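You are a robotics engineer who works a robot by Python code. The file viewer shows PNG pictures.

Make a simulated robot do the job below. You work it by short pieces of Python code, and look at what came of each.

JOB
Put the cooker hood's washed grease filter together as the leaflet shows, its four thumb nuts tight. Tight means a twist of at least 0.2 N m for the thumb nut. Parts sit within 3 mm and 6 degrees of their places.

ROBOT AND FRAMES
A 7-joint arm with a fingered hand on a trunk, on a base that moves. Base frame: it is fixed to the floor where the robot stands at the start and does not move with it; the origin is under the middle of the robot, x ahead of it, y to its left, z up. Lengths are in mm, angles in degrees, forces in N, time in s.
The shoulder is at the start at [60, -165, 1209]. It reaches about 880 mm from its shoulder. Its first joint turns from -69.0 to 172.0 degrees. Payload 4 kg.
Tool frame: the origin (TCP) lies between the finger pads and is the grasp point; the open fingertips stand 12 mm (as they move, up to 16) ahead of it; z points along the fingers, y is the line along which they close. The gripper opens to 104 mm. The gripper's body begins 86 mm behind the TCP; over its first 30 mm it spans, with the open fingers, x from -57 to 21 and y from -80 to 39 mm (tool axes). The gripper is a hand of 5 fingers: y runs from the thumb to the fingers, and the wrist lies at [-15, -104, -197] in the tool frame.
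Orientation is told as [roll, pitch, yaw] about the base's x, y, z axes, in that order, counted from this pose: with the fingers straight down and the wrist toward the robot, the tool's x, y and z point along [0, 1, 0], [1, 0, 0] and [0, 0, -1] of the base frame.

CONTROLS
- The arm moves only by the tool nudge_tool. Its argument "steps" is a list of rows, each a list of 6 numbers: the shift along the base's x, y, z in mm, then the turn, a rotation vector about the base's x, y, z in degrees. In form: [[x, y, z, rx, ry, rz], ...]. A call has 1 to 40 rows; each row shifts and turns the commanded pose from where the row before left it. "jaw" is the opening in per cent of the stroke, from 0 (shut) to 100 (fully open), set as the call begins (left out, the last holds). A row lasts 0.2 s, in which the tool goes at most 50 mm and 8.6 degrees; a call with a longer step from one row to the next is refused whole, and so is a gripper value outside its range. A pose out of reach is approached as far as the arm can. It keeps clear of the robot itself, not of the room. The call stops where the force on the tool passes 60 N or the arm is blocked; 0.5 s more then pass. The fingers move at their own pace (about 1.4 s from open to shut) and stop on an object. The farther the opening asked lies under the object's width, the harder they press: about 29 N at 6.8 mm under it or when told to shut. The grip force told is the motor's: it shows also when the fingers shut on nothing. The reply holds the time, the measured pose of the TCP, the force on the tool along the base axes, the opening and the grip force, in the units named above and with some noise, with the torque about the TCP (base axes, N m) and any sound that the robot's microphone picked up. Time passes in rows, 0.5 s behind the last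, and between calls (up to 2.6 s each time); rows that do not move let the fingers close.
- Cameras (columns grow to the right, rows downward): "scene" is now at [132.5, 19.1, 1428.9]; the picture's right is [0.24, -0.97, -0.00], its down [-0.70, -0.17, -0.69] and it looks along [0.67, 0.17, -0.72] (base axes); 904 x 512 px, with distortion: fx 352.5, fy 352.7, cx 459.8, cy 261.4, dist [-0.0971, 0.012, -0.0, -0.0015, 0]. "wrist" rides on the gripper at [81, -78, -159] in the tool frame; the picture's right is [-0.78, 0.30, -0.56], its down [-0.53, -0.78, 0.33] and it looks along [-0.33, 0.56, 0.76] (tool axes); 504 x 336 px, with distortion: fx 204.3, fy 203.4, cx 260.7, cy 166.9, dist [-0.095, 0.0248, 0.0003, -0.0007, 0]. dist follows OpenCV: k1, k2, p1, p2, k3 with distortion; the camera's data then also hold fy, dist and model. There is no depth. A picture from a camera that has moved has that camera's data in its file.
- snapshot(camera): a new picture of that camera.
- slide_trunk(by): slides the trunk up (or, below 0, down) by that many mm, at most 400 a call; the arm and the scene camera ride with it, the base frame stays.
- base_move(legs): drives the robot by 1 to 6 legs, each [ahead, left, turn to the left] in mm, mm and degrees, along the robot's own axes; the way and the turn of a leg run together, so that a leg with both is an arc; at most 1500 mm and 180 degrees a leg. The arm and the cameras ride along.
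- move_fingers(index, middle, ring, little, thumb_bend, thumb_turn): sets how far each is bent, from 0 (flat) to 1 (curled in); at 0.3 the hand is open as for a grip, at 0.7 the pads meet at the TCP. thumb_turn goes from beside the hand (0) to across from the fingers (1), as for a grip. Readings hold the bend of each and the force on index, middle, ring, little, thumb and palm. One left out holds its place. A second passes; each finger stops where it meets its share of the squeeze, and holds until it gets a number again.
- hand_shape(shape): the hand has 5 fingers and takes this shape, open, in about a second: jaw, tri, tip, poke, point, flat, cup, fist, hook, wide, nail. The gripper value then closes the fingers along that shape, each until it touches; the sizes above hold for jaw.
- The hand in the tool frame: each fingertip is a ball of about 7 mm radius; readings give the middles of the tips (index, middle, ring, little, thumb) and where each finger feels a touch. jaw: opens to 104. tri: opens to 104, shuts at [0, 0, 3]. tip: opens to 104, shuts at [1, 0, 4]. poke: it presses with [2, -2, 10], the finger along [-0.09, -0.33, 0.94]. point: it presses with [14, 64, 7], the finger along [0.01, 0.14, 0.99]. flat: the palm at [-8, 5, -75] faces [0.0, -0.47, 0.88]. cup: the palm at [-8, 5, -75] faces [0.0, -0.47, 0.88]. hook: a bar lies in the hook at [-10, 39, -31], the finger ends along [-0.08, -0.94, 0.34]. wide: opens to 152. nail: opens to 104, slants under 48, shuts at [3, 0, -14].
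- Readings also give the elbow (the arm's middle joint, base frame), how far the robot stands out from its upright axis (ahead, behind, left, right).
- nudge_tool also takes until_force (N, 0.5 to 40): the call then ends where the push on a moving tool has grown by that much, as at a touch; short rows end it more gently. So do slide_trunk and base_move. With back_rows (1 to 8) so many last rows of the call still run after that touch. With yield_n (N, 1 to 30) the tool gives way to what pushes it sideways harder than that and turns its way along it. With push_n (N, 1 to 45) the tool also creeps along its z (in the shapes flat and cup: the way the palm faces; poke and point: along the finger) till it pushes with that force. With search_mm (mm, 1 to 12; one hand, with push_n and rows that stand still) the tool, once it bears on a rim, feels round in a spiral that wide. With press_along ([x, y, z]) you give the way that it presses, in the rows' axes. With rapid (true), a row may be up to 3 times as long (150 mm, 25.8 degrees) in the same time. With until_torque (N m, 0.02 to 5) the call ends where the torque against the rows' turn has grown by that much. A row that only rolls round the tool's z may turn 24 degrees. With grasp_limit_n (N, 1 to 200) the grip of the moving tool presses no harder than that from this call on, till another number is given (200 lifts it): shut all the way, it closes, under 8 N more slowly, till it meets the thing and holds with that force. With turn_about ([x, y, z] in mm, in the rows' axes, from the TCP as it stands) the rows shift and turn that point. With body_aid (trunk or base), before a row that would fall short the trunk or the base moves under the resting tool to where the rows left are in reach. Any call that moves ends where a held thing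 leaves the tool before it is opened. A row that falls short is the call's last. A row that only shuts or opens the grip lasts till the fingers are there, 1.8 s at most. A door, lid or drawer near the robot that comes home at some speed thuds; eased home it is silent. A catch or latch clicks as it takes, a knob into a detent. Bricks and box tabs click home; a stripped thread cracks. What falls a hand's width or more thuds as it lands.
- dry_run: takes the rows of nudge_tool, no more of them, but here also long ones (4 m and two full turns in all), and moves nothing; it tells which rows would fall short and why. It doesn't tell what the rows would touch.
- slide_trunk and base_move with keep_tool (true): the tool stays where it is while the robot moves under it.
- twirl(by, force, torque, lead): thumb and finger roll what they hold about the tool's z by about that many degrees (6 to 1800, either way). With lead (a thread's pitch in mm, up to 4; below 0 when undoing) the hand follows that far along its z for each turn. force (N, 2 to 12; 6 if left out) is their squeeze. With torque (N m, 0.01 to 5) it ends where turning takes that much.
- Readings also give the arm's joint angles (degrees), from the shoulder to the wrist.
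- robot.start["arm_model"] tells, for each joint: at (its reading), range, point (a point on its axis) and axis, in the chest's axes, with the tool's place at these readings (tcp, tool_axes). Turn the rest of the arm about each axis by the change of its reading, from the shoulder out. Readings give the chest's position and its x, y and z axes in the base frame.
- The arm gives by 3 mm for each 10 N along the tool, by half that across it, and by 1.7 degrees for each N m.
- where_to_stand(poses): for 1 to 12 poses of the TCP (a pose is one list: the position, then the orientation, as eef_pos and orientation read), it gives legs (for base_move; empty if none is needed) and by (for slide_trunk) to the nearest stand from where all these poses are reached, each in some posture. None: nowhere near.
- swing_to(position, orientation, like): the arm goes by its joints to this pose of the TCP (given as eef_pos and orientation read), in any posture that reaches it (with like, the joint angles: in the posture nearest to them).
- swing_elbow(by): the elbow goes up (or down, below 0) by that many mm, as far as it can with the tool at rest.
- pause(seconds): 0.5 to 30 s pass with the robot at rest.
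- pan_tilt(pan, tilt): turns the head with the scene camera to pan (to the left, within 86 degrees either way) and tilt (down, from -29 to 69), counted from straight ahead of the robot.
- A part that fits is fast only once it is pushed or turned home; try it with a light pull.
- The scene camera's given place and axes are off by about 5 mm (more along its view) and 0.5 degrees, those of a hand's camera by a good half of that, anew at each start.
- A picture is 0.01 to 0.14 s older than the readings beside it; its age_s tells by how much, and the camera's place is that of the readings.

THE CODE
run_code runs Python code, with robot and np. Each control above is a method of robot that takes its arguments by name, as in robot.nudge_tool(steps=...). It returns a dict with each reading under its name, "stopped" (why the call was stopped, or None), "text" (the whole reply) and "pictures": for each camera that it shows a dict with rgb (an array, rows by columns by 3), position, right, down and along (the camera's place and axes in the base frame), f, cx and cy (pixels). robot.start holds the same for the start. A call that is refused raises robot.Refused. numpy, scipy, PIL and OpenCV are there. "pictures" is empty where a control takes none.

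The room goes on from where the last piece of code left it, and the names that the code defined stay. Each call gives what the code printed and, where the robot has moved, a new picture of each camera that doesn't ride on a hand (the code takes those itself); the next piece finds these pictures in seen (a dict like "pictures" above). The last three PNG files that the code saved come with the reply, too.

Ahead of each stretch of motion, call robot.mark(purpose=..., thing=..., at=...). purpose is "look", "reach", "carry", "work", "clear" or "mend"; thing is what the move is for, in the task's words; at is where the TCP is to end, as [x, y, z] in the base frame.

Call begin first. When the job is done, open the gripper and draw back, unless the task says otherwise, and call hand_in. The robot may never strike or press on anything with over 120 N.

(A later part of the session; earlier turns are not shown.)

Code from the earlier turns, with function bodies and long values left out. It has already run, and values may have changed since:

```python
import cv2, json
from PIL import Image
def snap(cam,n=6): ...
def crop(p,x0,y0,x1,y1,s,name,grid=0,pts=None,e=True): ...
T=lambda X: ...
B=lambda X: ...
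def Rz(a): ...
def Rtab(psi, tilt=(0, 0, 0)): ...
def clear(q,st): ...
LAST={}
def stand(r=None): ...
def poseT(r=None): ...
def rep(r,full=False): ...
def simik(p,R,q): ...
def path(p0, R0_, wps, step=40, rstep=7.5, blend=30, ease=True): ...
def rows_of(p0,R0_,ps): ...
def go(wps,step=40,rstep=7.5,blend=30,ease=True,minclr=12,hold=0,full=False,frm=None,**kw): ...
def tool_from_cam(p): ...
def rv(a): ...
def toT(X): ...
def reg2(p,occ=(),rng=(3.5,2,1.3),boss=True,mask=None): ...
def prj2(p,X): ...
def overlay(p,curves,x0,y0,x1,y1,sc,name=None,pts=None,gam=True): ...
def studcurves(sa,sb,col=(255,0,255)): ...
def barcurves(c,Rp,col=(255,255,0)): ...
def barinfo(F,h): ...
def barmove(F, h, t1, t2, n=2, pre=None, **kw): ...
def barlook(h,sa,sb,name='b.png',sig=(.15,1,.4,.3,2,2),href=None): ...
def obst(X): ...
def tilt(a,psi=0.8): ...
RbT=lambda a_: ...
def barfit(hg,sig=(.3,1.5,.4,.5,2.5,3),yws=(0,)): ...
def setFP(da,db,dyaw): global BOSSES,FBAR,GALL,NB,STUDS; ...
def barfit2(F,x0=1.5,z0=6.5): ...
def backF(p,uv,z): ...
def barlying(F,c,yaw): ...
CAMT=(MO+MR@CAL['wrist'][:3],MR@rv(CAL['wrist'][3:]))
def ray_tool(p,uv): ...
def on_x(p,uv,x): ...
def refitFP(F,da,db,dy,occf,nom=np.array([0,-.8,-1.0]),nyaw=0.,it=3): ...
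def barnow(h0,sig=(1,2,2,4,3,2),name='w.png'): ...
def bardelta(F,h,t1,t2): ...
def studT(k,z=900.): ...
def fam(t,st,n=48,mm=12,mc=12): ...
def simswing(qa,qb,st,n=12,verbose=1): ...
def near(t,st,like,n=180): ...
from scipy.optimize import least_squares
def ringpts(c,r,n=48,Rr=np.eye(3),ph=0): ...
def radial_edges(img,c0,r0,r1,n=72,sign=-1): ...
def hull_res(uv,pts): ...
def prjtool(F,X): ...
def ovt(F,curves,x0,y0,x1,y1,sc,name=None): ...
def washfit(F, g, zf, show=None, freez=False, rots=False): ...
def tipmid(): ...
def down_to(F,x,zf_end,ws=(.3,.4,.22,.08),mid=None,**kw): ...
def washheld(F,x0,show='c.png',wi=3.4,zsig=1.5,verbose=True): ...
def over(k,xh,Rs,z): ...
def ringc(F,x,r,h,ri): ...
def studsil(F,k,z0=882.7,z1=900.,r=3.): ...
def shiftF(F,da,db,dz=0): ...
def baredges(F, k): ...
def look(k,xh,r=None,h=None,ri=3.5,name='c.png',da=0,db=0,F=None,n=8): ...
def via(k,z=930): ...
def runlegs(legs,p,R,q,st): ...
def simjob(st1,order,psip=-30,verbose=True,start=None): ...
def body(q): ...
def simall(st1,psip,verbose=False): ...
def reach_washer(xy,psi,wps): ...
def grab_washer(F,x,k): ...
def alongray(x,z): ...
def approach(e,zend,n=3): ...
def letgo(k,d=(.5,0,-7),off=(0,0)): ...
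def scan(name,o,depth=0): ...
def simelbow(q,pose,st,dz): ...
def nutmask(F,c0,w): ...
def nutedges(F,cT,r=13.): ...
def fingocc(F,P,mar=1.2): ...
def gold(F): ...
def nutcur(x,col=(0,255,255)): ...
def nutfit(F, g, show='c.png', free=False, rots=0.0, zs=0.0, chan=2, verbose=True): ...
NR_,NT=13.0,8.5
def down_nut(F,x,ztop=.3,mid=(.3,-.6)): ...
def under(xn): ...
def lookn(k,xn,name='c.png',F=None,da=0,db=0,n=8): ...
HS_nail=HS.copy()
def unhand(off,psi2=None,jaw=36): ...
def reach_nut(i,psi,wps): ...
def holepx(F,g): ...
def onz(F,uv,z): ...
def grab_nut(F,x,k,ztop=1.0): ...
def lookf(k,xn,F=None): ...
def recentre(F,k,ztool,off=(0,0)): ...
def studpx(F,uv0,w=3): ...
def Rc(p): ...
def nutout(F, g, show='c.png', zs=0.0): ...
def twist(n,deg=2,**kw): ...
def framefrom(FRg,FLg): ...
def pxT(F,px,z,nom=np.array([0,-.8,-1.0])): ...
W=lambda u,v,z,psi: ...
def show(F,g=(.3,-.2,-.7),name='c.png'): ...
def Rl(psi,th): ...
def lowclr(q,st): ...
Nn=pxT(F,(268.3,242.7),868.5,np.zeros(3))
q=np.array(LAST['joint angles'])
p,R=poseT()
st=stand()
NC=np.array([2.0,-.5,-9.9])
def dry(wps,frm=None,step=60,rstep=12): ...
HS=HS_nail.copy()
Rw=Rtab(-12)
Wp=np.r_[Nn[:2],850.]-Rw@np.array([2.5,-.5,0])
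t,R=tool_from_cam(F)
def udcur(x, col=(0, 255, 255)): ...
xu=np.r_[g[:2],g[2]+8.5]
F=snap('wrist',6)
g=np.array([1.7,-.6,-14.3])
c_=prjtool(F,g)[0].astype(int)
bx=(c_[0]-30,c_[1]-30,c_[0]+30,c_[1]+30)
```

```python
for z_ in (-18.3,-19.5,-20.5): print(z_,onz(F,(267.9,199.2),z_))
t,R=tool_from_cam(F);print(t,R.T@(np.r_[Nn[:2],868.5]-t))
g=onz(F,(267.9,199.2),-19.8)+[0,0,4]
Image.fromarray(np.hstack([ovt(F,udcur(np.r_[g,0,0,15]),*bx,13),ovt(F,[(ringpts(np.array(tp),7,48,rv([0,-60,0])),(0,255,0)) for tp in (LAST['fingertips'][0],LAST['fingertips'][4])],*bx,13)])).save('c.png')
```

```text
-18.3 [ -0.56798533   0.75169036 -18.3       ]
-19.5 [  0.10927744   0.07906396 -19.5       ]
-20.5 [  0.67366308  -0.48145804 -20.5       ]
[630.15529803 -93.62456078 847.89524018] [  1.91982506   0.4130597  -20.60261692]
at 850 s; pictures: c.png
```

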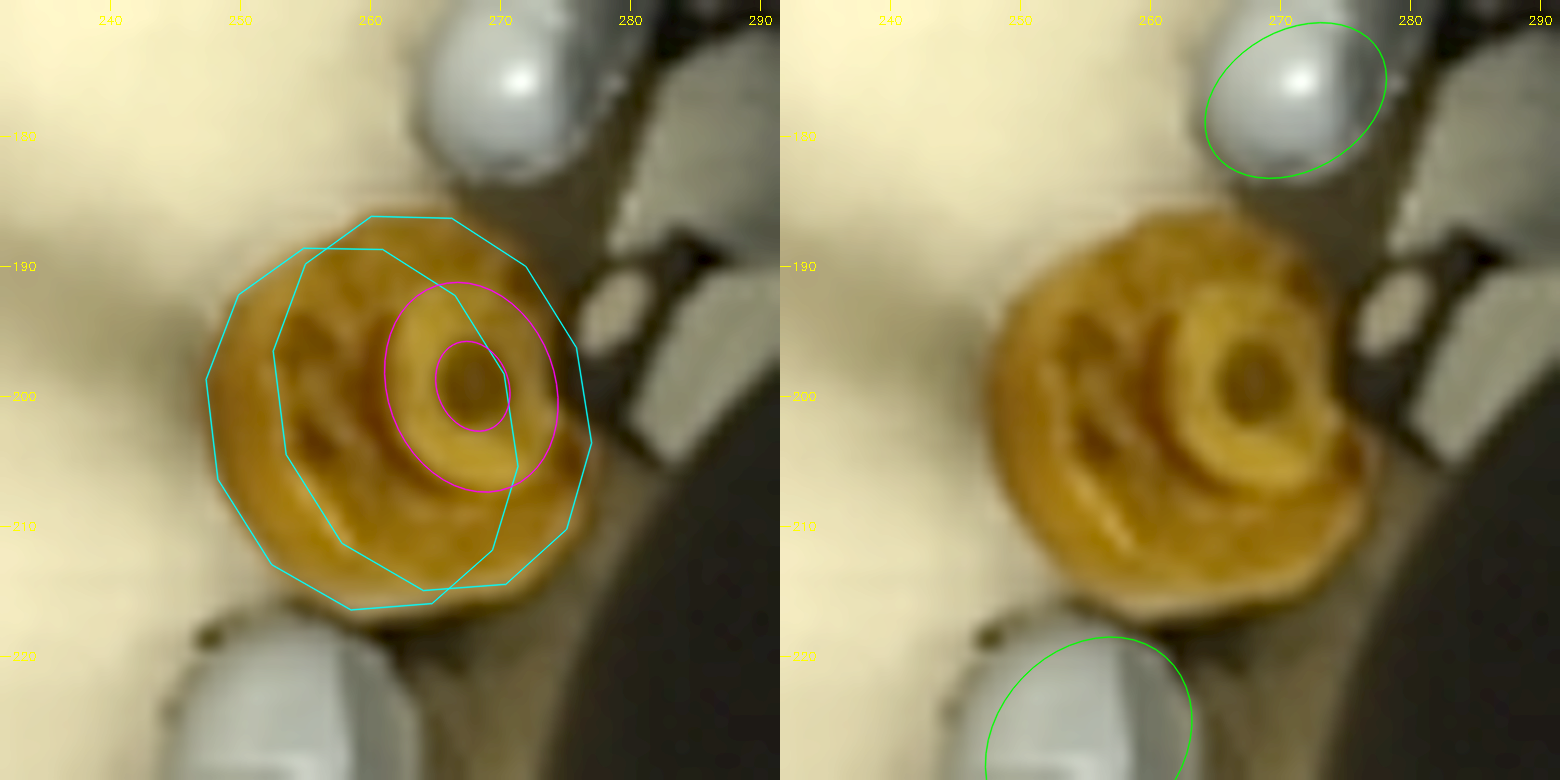

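```python
p,R=poseT();d=R@np.array([-1.1,0,0])
r=rep(robot.nudge_tool(steps=[B(d).tolist()+[0,0,0]]+[[0]*6]*2,jaw=0,grasp_limit_n=6,push_n=3),True)
r=rep(robot.nudge_tool(steps=[[0,0,z,0,0,0] for z in (1,2,4,6)]),True)
F=snap('wrist',8)
Image.fromarray(np.hstack([ovt(F,udcur(np.r_[1.5,-.5,-15.5,0,0,15]),*bx,13),ovt(F,[],*bx,13)])).save('c.png')
```

```text
t851.0 P[630.3, -94.4, 848.5] psi-12.3 z[0.0, 0.0, -1.0] F[-0.0, -0.3, 1.2] M[-0.06, -0.01, -0.02] gap23.6 gf5.8 ff[1.7, 0.0, 0.0, 0.0, 1.2, 0.0]
   q[72, 54, -128, 113, -150, 82, -27] E[665, -274, 1263] st[169.8, -229.9, 53.8, 1343.4] clr[58.0, 214.0, 109.0]
   mean force: [0.19, -0.08, 0.96] / touch: [[2.8, 12.9, -11.1], -, -, -, [2.7, -13.7, -15.4]] / joints allow a turn about the tool's z of: [240.0, -20.0]
   tips[[3.5, 16.1, -13.2], [-9.1, -3.5, -48.6], [-25.2, -6.9, -55.6], [-35.3, -8.2, -62.1], [1.9, -20.6, -15.5]] bend[0.72, 0.93, 0.95, 0.96, 0.5, 1.0]
t852.3 P[630.0, -93.0, 861.2] psi-12.3 z[-0.002, 0.0, -1.0] F[-0.2, 0.0, -0.1] M[0.02, 0.04, -0.01] gap20.3 gf6.0 ff[5.4, 0.1, 0.0, 0.0, 5.5, 0.1]
   q[73, 55, -127, 115, -149, 83, -28] E[666, -278, 1272] st[169.8, -229.9, 53.8, 1343.4] clr[61.0, 212.0, 102.0]
   touch: [[0.4, 12.9, -11.2], -, -, -, [3.0, -12.7, -14.1]] / joints allow a turn about the tool's z of: [240.0, -20.0]
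   tips[[3.1, 18.5, -12.5], [-9.3, -2.8, -58.8], [-25.6, -6.2, -64.6], [-36.1, -6.3, -70.5], [2.3, -19.5, -14.5]] bend[0.72, 1.0, 1.0, 1.0, 0.5, 1.0]
at 852 s; pictures: scene, c.png
```

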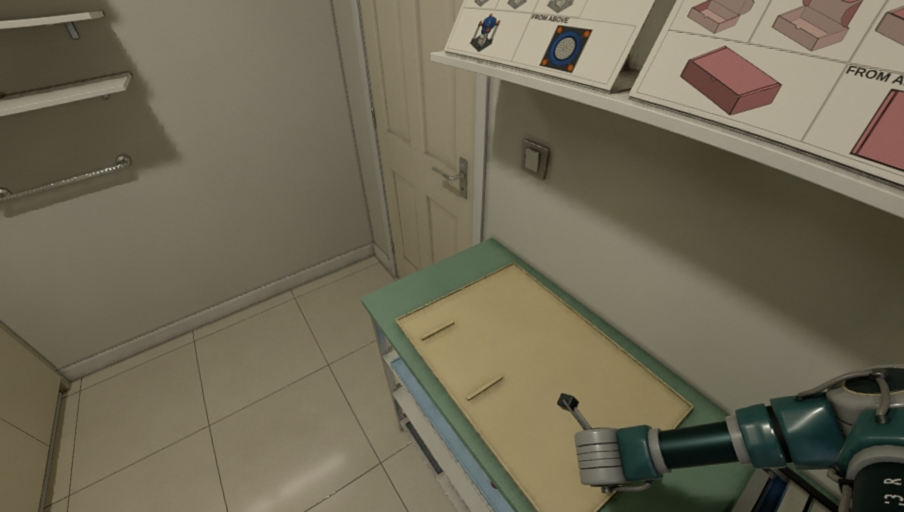

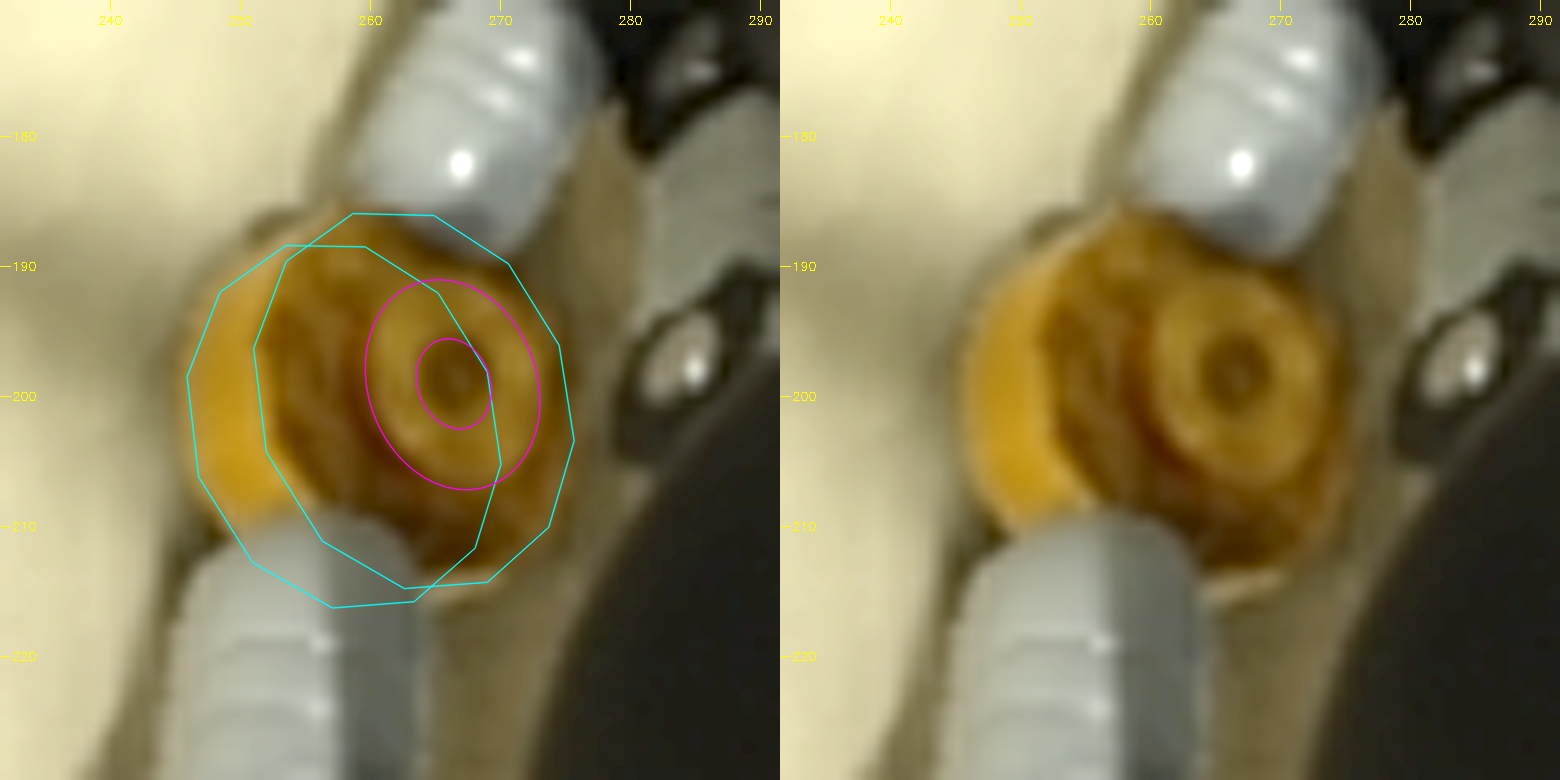

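```python
FUD=F
def udfit(F,x0,zs=1.0,show='c.png',occ=True):
    I=F['rgbf'];G=gold(F);x=np.array(x0,float)
    ft=np.array(LAST['fingertips'])
    def oc(P):
        o=np.zeros(len(P),bool)
        for tip,r_,dirn in ((ft[0],8,np.array([0,.9,-.4])),(ft[4],9.5,np.array([0,-.95,-.2]))):
            for k in (0,4,8,12):
                X=tip+dirn*k;uv=prjtool(F,X)[0];o|=np.linalg.norm(P-uv,axis=1)<r_*204/np.linalg.norm(X-CAMT[0])+1.2
        return o
    Rr=rv([x[3],x[4],0]);c0=prjtool(F,x[:3]+Rr[:,2]*NT/2)[0]
    eo=radial_edges(G,c0,11.5,18,120,sign=-1);eo=eo[~oc(eo[:,:2])]
    ch=prjtool(F,x[:3]-Rr[:,2]*4)[0];Lg=np.log(I[...,1]+8)
    for _ in range(2): eh=radial_edges(Lg,ch,1.2,5,40,sign=1);ch=eh[:,:2].mean(0)
    def f(x):
        Rr=rv([x[3],x[4],0]);top=x[:3];ph=np.radians(x[5])
        uv=prjtool(F,np.vstack([ringpts(top,x[6],12,Rr,ph),ringpts(top+Rr[:,2]*NT,x[6],12,Rr,ph)]))
        return np.r_[hull_res(uv,eo[:,:2]),(prjtool(F,top-Rr[:,2]*4)[0]-ch)*5,(x[2]-x0[2])*.3/zs,(x[6]-NR_)*1]
    s_=least_squares(f,np.r_[x[:6],NR_],loss='soft_l1',f_scale=.3);x=s_.x;print(x.round(2),ch.round(2),np.median(np.abs(s_.fun)).round(2),'axis',(-rv([x[3],x[4],0])[:,2]).round(3))
    c_=c0.astype(int);bx=(c_[0]-22,c_[1]-22,c_[0]+22,c_[1]+22);a=ovt(F,udcur(x),*bx,18);b=ovt(F,[],*bx,18)
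    for u_,v_ in np.vstack([eo[:,:2],eh[:,:2]]): cv2.circle(b,(int((u_-bx[0]+.5)*18),int((v_-bx[1]+.5)*18)),2,(0,255,0),-1)
    Image.fromarray(np.hstack([a,b])).save(show);return x
xu=udfit(F,[1.5,-.5,-15,0,0,15])
```

```text
[  1.67  -0.29 -15.73   0.69  -3.65  15.79  12.58] [266.46 198.5 ] 0.33 axis [ 0.064  0.012 -0.998]
at 852 s; pictures: c.png
```

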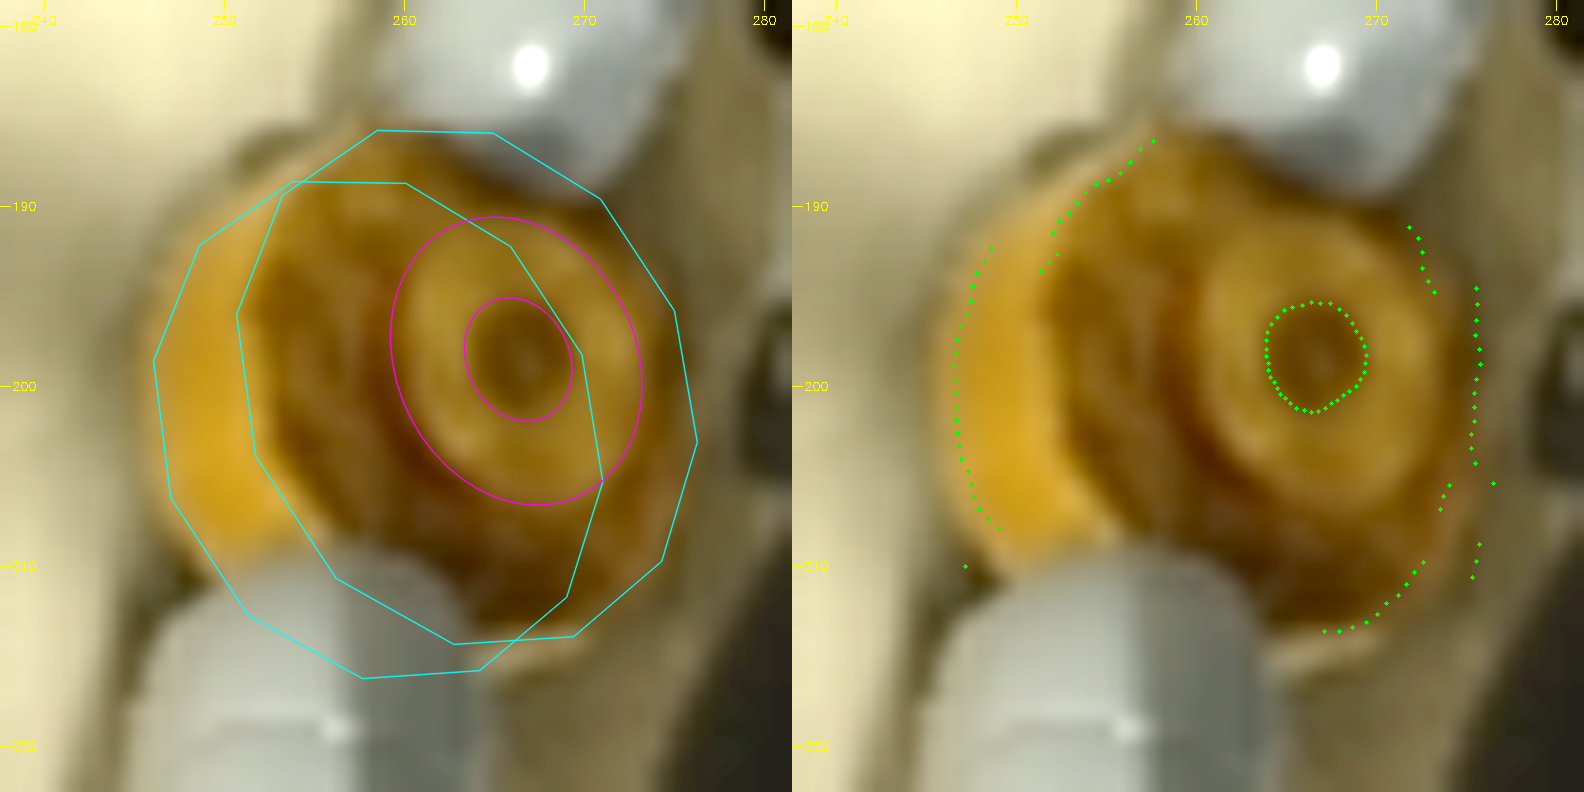

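```python
NC=np.array([1.7,-.3,-11.2]);q=np.array(LAST['joint angles']);p,R=poseT();st=stand()
def WN(u,v,z,psi,th): Rr=Rl(psi,th);return (np.array([u,v,z],float)-Rr@NC,Rr)
wps=[WN(604,-35,880,20,28),WN(572,36,882,45,60),WN(570,40,876,45,81)]
ps=path(p,R,wps,30,6.5,20);q_=q
for pp,RR in ps:
    q_,ok=simik(Rz(-st[2])@(pp-[st[0],st[1],st[3]]),Rz(-st[2])@RR,q_);cam=pp+RR@[85,-85,-168]
    hp=pp+HS[:,:3]@RR.T
    print((pp+RR@NC).round(),round(np.degrees(np.arccos(-RR[2,2]))),q_.round().astype(int).tolist(),ok,'cam',cam.round(),'hand low',round((hp[:,2]-HS[:,3]).min()-856),lowclr(q_,st),np.round(clear(q_,st)[0]))
r_=robot.dry_run(steps=rows_of(p,R,ps)+[[0,0,-8,0,0,0]]);print(r_['text'][:300])
```

```text
[628. -87. 873.] 2 [73, 53, -128, 114, -148, 83, -30] True cam [ 560.   14. 1027.] hand low 12 (60, 141, 334) 67.0
[625. -79. 874.] 6 [74, 50, -128, 113, -146, 85, -35] True cam [ 547.   28. 1020.] hand low 12 (62, 134, 334) 79.0
[621. -71. 875.] 10 [75, 48, -129, 112, -145, 86, -40] True cam [ 534.   39. 1013.] hand low 13 (63, 128, 334) 89.0
[617. -63. 877.] 14 [76, 45, -130, 111, -143, 87, -45] True cam [ 520.   50. 1005.] hand low 14 (64, 121, 335) 101.0
[613. -55. 878.] 18 [77, 42, -131, 109, -142, 88, -50] True cam [507.  59. 998.] hand low 15 (65, 114, 335) 113.0
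[610. -46. 879.] 22 [78, 39, -131, 108, -140, 89, -55] True cam [493.  66. 990.] hand low 16 (65, 107, 335) 125.0
[606. -38. 880.] 26 [78, 36, -132, 107, -139, 90, -59] True cam [480.  72. 983.] hand low 17 (65, 99, 336) 138.0
[601. -29. 880.] 31 [78, 32, -133, 105, -138, 91, -63] True cam [465.  80. 971.] hand low 18 (63, 89, 334) 150.0
[596. -17. 881.] 36 [78, 28, -134, 103, -137, 94, -67] True cam [449.  88. 958.] hand low 18 (60, 83, 332) 159.0
[591.  -6. 881.] 41 [77, 23, -135, 100, -136, 97, -70] True cam [434.  94. 943.] hand low 18 (57, 69, 330) 170.0
[586.   4. 881.] 46 [77, 19, -136, 97, -135, 99, -74] True cam [420.  98. 929.] hand low 18 (53, 57, 328) 181.0
[581.  15. 882.] 50 [76, 15, -137, 94, -135, 100, -78] True cam [408. 101. 915.] hand low 18 (48, 48, 326) 192.0
[577.  26. 882.] 55 [76, 12, -138, 91, -135, 102, -82] True cam [396. 102. 901.] hand low 18 (43, 42, 324) 204.0
[573.  34. 882.] 60 [75, 8, -140, 88, -135, 103, -87] True cam [387. 100. 887.] hand low 18 (38, 39, 322) 212.0
[571.  37. 880.] 66 [73, 4, -142, 83, -133, 106, -90] True cam [386. 103. 866.] hand low 16 (29, 31, 325) 218.0
[571.  39. 878.] 73 [70, 1, -143, 78, -132, 109, -94] True cam [387. 102. 846.] hand low 14 (18, 27, 326) 224.0
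[570.  40. 877.] 79 [68, -2, -146, 72, -131, 111, -98] True cam [390. 100. 825.] hand low 10 (8, 24, 325) 228.0
[570.  40. 876.] 81 [67, -3, -146, 70, -131, 112, -100] True cam [391.  99. 818.] hand low 7 (4, 23, 324) 230.0
every row is in reach
fingertips at the last pose, as now bent (base frame): [[572.0, 114.0, 867.0], [526.0, 124.0, 886.0], [521.0, 125.0, 902.0], [518.0, 127.0, 914.0], [547.0, 87.0, 867.0]]
at 852 s; pictures: scene
```

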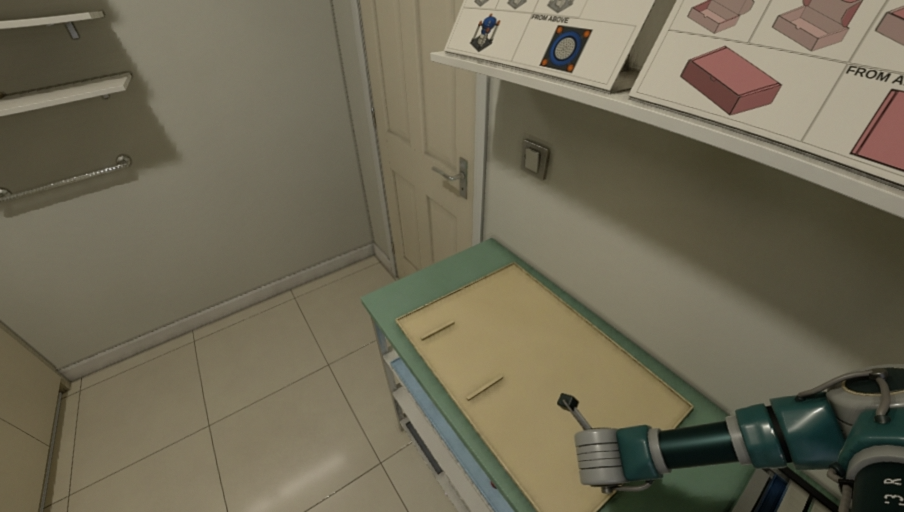

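```python
wps=[WN(604,-35,880,20,28),WN(572,36,883,45,60),WN(570,40,879,45,79)]
robot.mark(purpose='mend',thing='thumb nut',at=B(WN(570,40,869,45,80)[0]).tolist())
ps=path(p,R,wps,30,6.8,20)
r=rep(robot.nudge_tool(steps=rows_of(p,R,ps)),True)
F=snap('wrist',8);S=snap('scene',4)
Image.fromarray(np.hstack([ovt(V,[],235,170,295,230,13) for V in (FUD,F)])).save('c.png')
Image.fromarray(F['rgb']).resize((1512,1008),Image.BICUBIC).save('w.png')
crop(S,380,330,700,512,5,'s.png');
```

```text
t856.1 P[577.1, 31.3, 878.0] psi45.1 z[0.695, -0.693, -0.193] F[-0.7, -0.2, -0.6] M[-0.01, -0.02, 0.0] gap20.4 gf6.0 ff[5.8, 0.0, 0.1, 0.0, 5.8, 0.0]
   q[67, 0, -143, 73, -134, 113, -99] E[506, -23, 1196] st[168.5, -227.5, 53.8, 1344.2] clr[223.0, 344.0, 250.0]
   touch: [[0.3, 11.7, -11.3], -, -, -, [3.6, -13.4, -14.2]] / joints allow a turn about the tool's z of: [10.0, -70.0]
   tips[[2.6, 16.4, -12.6], [-9.2, -3.2, -58.3], [-25.1, -4.3, -66.3], [-37.1, -4.2, -69.4], [2.3, -19.5, -14.5]] bend[0.72, 1.0, 1.0, 1.0, 0.5, 1.0]
at 856 s; pictures: scene, c.png, w.png, s.png
```

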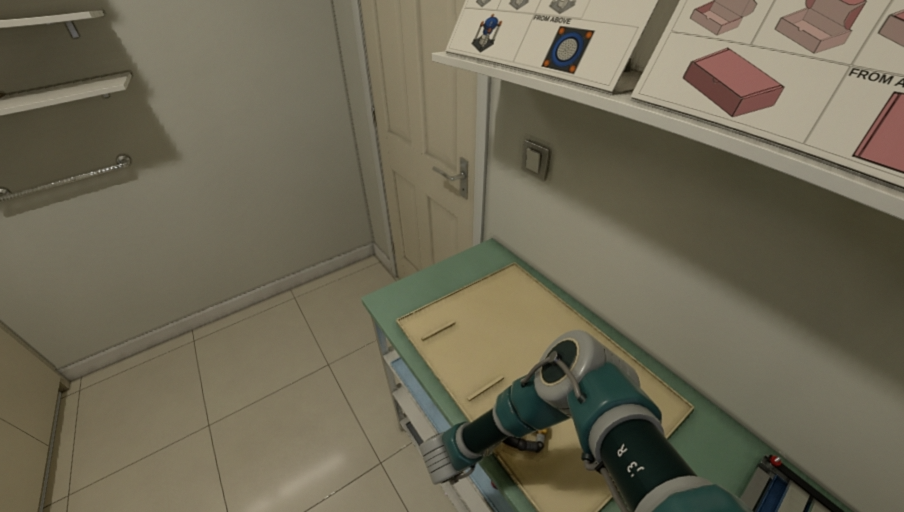

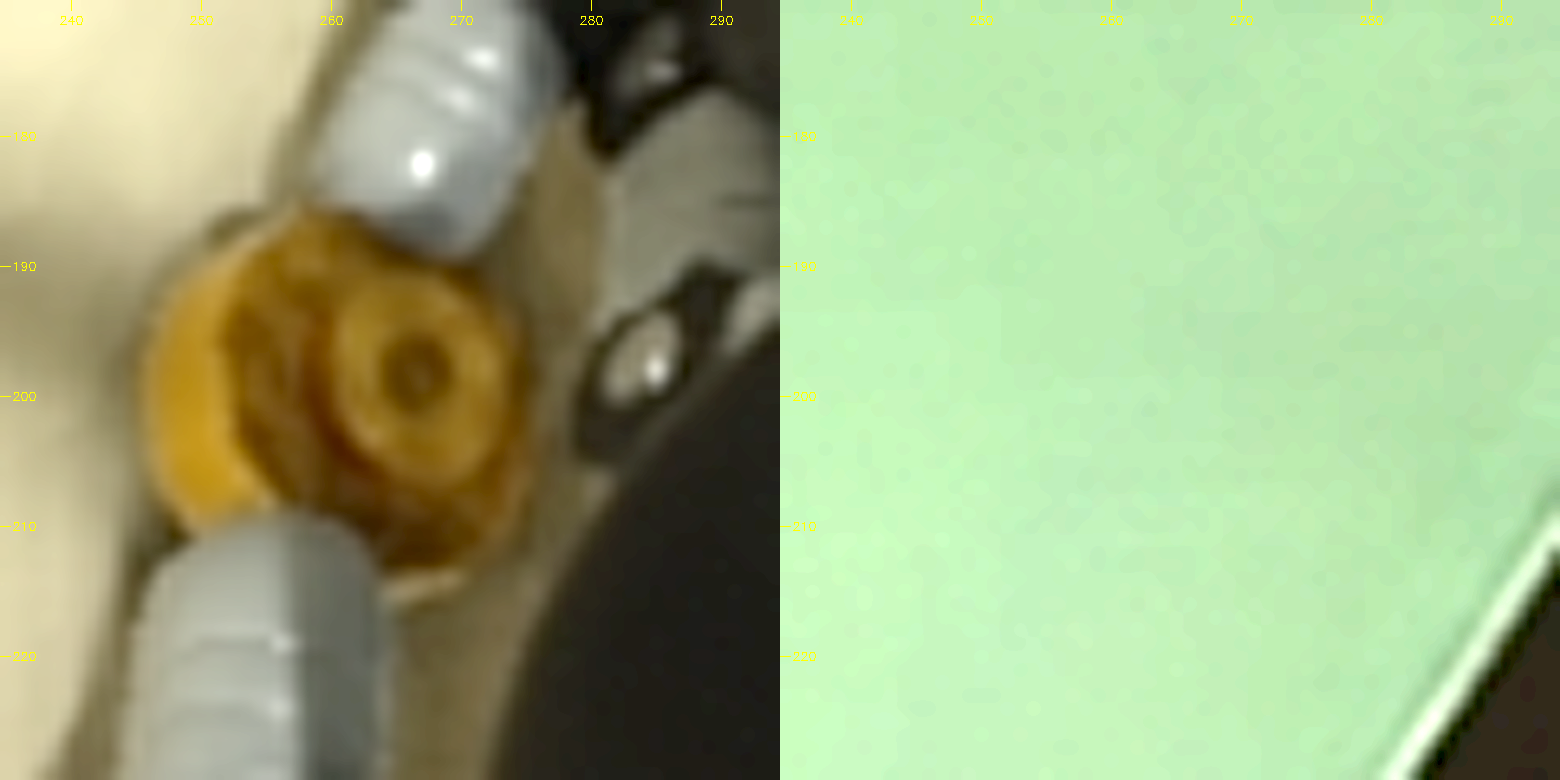

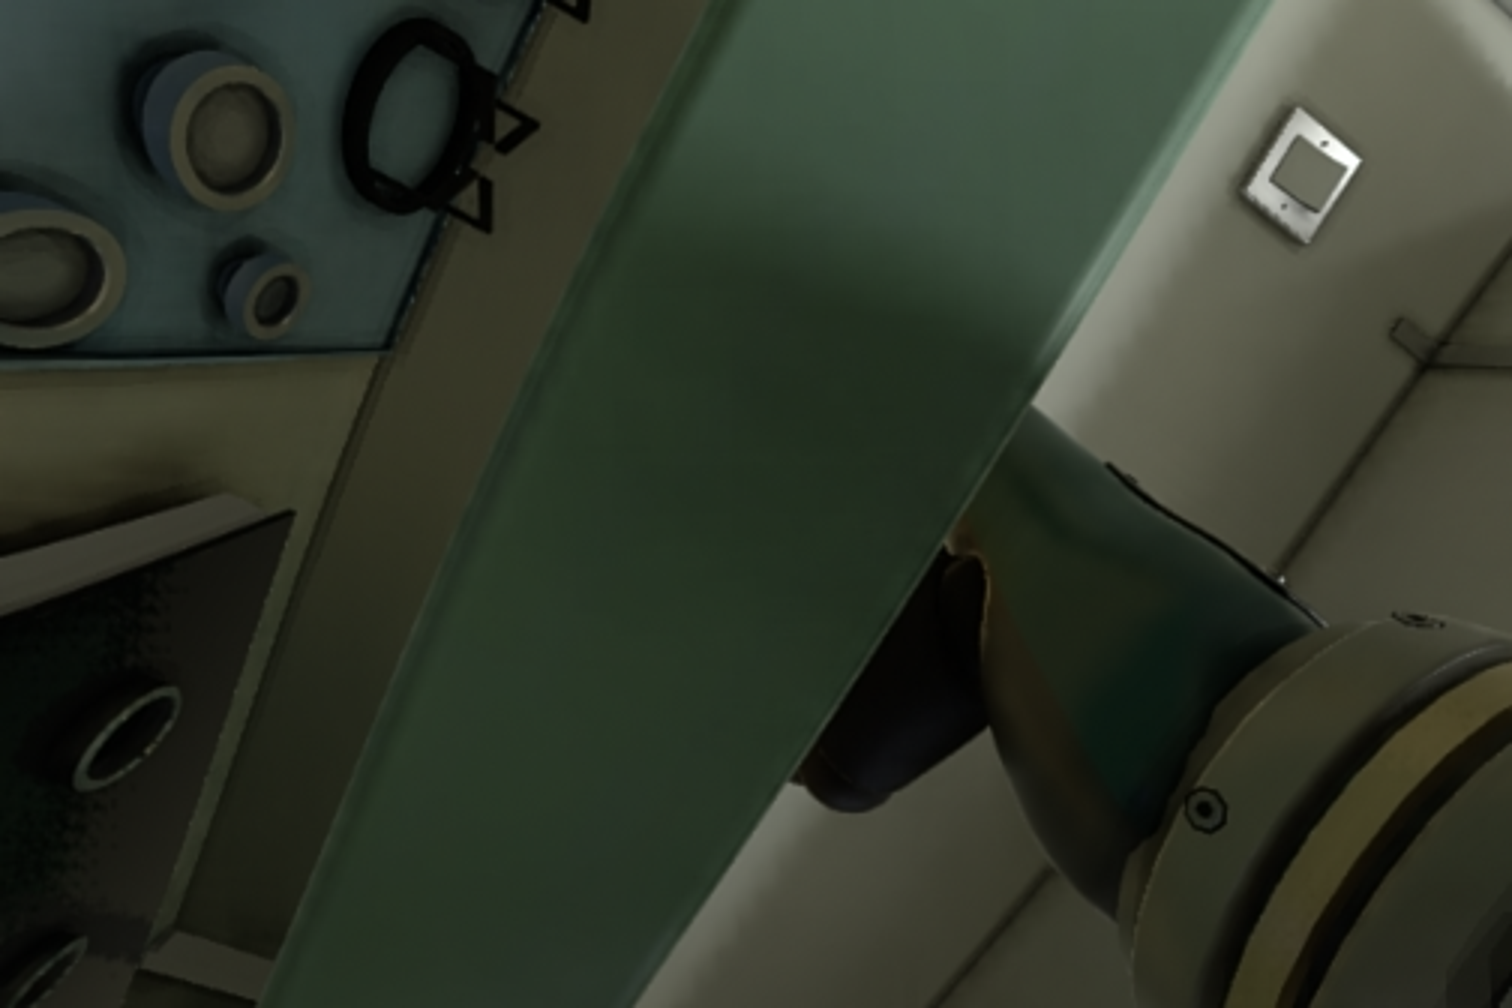

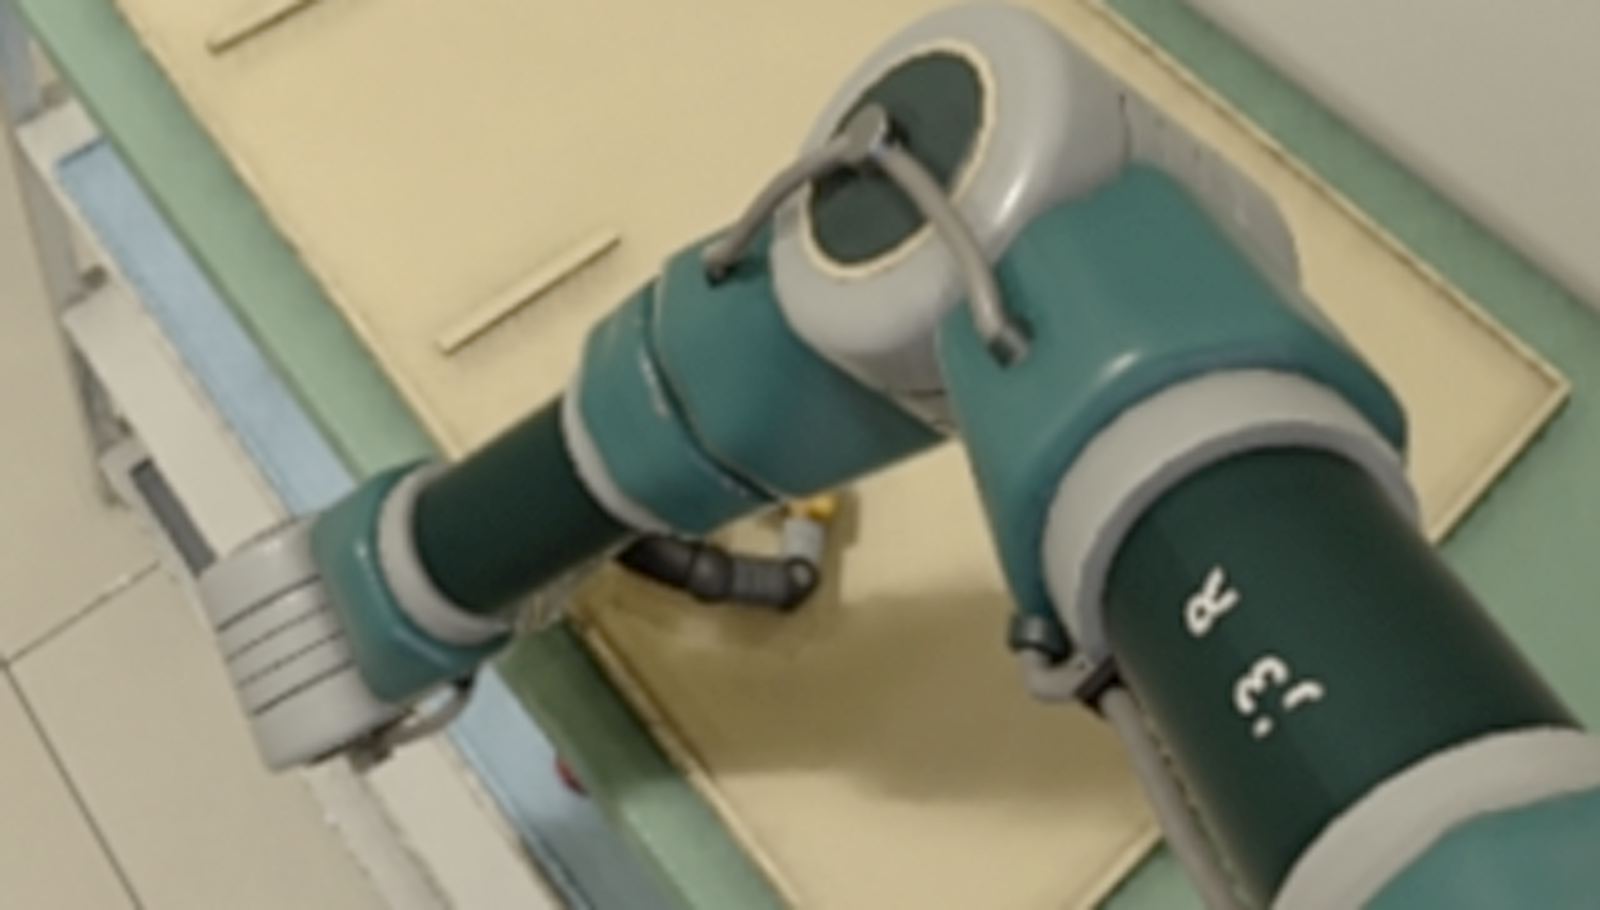

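```python
p,R=poseT();ax=R[:,1]*-1.0
rows=[np.r_[0,0,-2.,B(ax*1.5)].tolist(),np.r_[0,0,-2.,B(ax*1.5)].tolist()]+[[0,0,-1.6,0,0,0]]*6
print(np.degrees(np.arccos(-(rv(ax*3)@R)[2,2])))
r=rep(robot.nudge_tool(steps=rows,until_force=2.2),True)
p,R=poseT();print('nut centre',(p+R@NC).round(1),'lean',np.degrees(np.arccos(-R[2,2])).round(1),'torque in tool',(R.T@T(r['ft_torque'])).round(2))
S=snap('scene',4);crop(S,490,405,580,465,16,'s.png');
```

```text
81.89999999999999
t858.3 P[576.5, 31.1, 867.5] psi45.0 z[0.701, -0.7, -0.139] F[0.2, -0.3, 1.1] M[0.02, -0.01, 0.0] gap20.4 gf6.2 ff[5.1, 0.0, 0.0, 0.1, 5.2, 0.0]
   q[63, 0, -141, 68, -138, 114, -103] E[496, -33, 1173] st[168.3, -227.1, 53.8, 1342.9] clr[217.0, 344.0, 272.0]
   STOP stopped in row 8: the force on the tool changed by as much as was asked; the commanded pose now lies on the row's line, as far along as the tool got
   touch: [[1.4, 12.4, -11.0], -, -, -, [2.6, -13.9, -14.1]] / joints allow a turn about the tool's z of: [0.0, -70.0] / stopped in row 8: the force on the tool changed by as much as was asked; the commanded pose now lies on the row's line, as far along as the tool got
   tips[[2.9, 17.4, -13.4], [-9.2, -3.2, -58.3], [-25.1, -4.3, -66.3], [-37.1, -4.2, -69.4], [2.7, -19.2, -14.4]] bend[0.72, 1.0, 1.0, 1.0, 0.5, 1.0]
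nut centre [568.3  38.9 867.4] lean 82.0 torque in tool [-0.    0.    0.02]
at 858 s; pictures: scene, s.png
```

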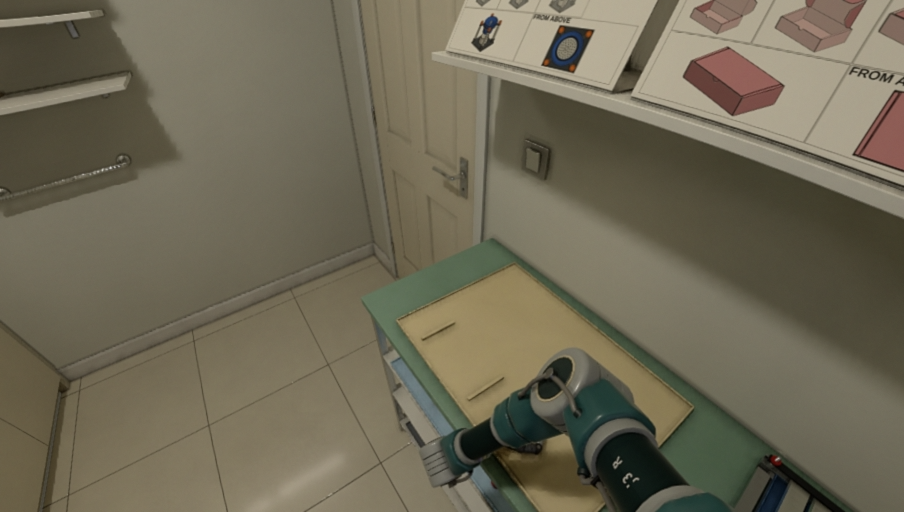

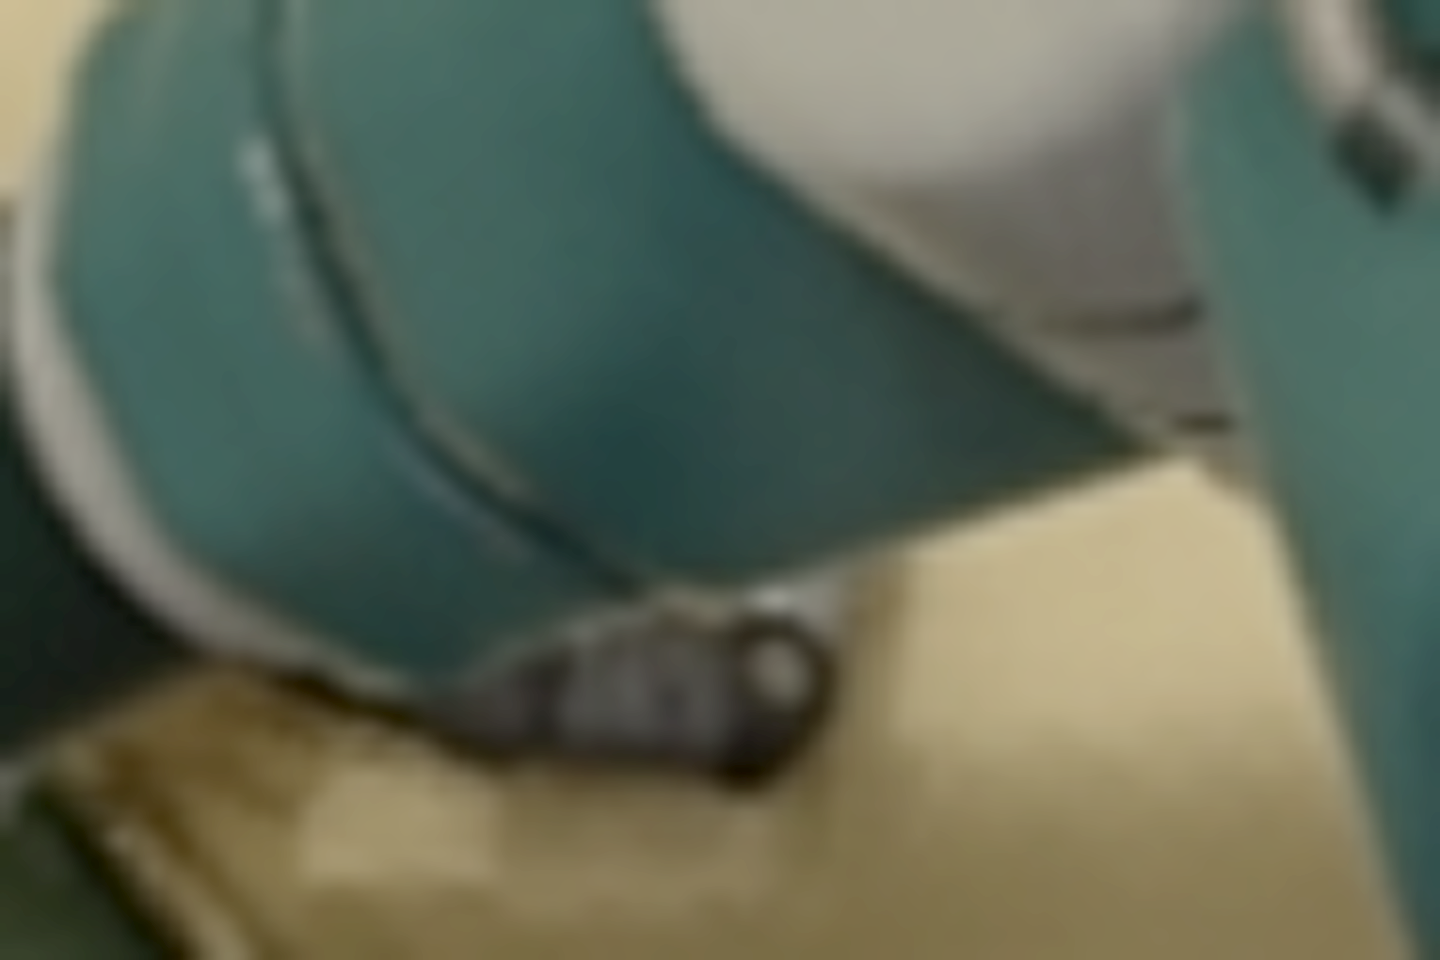

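```python
NE=(p+R@NC);D=np.array([-R[0,2],-R[1,2],0]);D/=np.linalg.norm(D);print(NE,D)
Rw=Rtab(-25);hov=np.r_[NE[:2]+D[:2]*6,918]
robot.mark(purpose='mend',thing='thumb nut',at=B(hov).tolist())
r=rep(robot.nudge_tool(steps=[[0]*6]*3,jaw=38),True)
p,R=poseT();q=np.array(LAST['joint angles']);st=stand()
wps=[WN(NE[0],NE[1],893,45,77),WN(NE[0],NE[1],906,42,50),WN(NE[0]+2,NE[1]+2,920,15,24),(hov,Rw)]
ps=path(p,R,wps,14,8,5);q_=q
for pp,RR in ps:
    q_,ok=simik(Rz(-st[2])@(pp-[st[0],st[1],st[3]]),Rz(-st[2])@RR,q_);cam=pp+RR@[85,-85,-168];hp=pp+HS[:,:3]@RR.T
    print((pp+RR@NC).round(),round(np.degrees(np.arccos(min(1,-RR[2,2])))),q_.round().astype(int).tolist(),ok,'cam',cam.round(),'to nut',round((np.linalg.norm(hp-NE,axis=1)-HS[:,3]).min()-13.6),lowclr(q_,st))
S=snap('scene',4);crop(S,490,405,580,465,16,'s.png');
```

```text
[568.28828509  38.90671744 867.37423658] [-0.70745359  0.7067598   0.        ]
t860.1 P[576.5, 31.4, 867.7] psi45.0 z[0.701, -0.7, -0.139] F[0.4, -0.4, 0.4] M[0.04, -0.0, 0.0] gap39.7 gf0.0 ff[0.0, 0.0, 0.1, 0.1, 0.1, 0.1]
   q[63, 0, -141, 67, -138, 114, -103] E[496, -33, 1173] st[168.2, -227.1, 53.8, 1342.9] clr[217.0, 344.0, 272.0]
   mean force: [0.1, 0.22, -0.03] / joints allow a turn about the tool's z of: [0.0, -70.0]
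   tips[[1.1, 26.0, -13.9], [-9.4, -4.6, -46.5], [-25.0, -7.0, -56.0], [-37.4, -8.4, -62.3], [0.8, -27.8, -15.3]] bend[0.65, 0.93, 0.95, 0.97, 0.43, 1.0]
[568.  39. 874.] 81 [64, 1, -141, 70, -138, 115, -102] True cam [390.  98. 817.] to nut -1 (2, 25, 321)
[568.  39. 888.] 78 [68, 2, -140, 76, -136, 114, -99] True cam [388. 100. 840.] to nut 7 (21, 27, 324)
[568.  39. 896.] 72 [71, 6, -138, 82, -136, 113, -96] True cam [385. 105. 866.] to nut 13 (37, 32, 326)
[568.  39. 899.] 64 [73, 10, -135, 88, -137, 110, -91] True cam [384. 109. 894.] to nut 16 (51, 46, 327)
[568.  39. 903.] 56 [75, 14, -133, 94, -138, 106, -88] True cam [386. 111. 922.] to nut 20 (65, 65, 327)
[568.  39. 907.] 49 [77, 18, -130, 98, -139, 103, -84] True cam [391. 115. 947.] to nut 23 (76, 84, 329)
[569.  40. 910.] 43 [77, 21, -127, 99, -137, 103, -80] True cam [402. 128. 965.] to nut 26 (83, 96, 338)
[569.  40. 913.] 38 [77, 23, -124, 100, -136, 102, -75] True cam [415. 139. 984.] to nut 28 (91, 111, 347)
[570.  41. 916.] 32 [76, 26, -121, 101, -135, 101, -71] True cam [ 429.  147. 1002.] to nut 31 (97, 127, 354)
[570.  41. 919.] 27 [76, 29, -118, 102, -134, 99, -66] True cam [ 444.  153. 1021.] to nut 34 (104, 145, 360)
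[570.  41. 921.] 22 [75, 31, -116, 103, -133, 99, -61] True cam [ 459.  157. 1034.] to nut 37 (107, 157, 363)
[569.  42. 923.] 18 [74, 32, -114, 103, -132, 100, -54] True cam [ 471.  162. 1044.] to nut 39 (110, 160, 364)
[568.  43. 924.] 14 [73, 33, -112, 103, -132, 101, -48] True cam [ 483.  164. 1054.] to nut 41 (112, 169, 366)
[567.  44. 926.] 10 [72, 33, -109, 103, -131, 102, -41] True cam [ 496.  164. 1063.] to nut 43 (113, 178, 366)
[566.  44. 927.] 6 [71, 34, -107, 104, -131, 103, -34] True cam [ 508.  162. 1073.] to nut 44 (115, 188, 366)
[565.  45. 929.] 1 [69, 35, -105, 104, -130, 103, -27] True cam [ 519.  158. 1083.] to nut 45 (116, 197, 366)
[564.  45. 929.] 0 [69, 35, -104, 104, -130, 103, -24] True cam [ 523.  156. 1086.] to nut 45 (116, 200, 366)
at 860 s; pictures: scene, s.png
```

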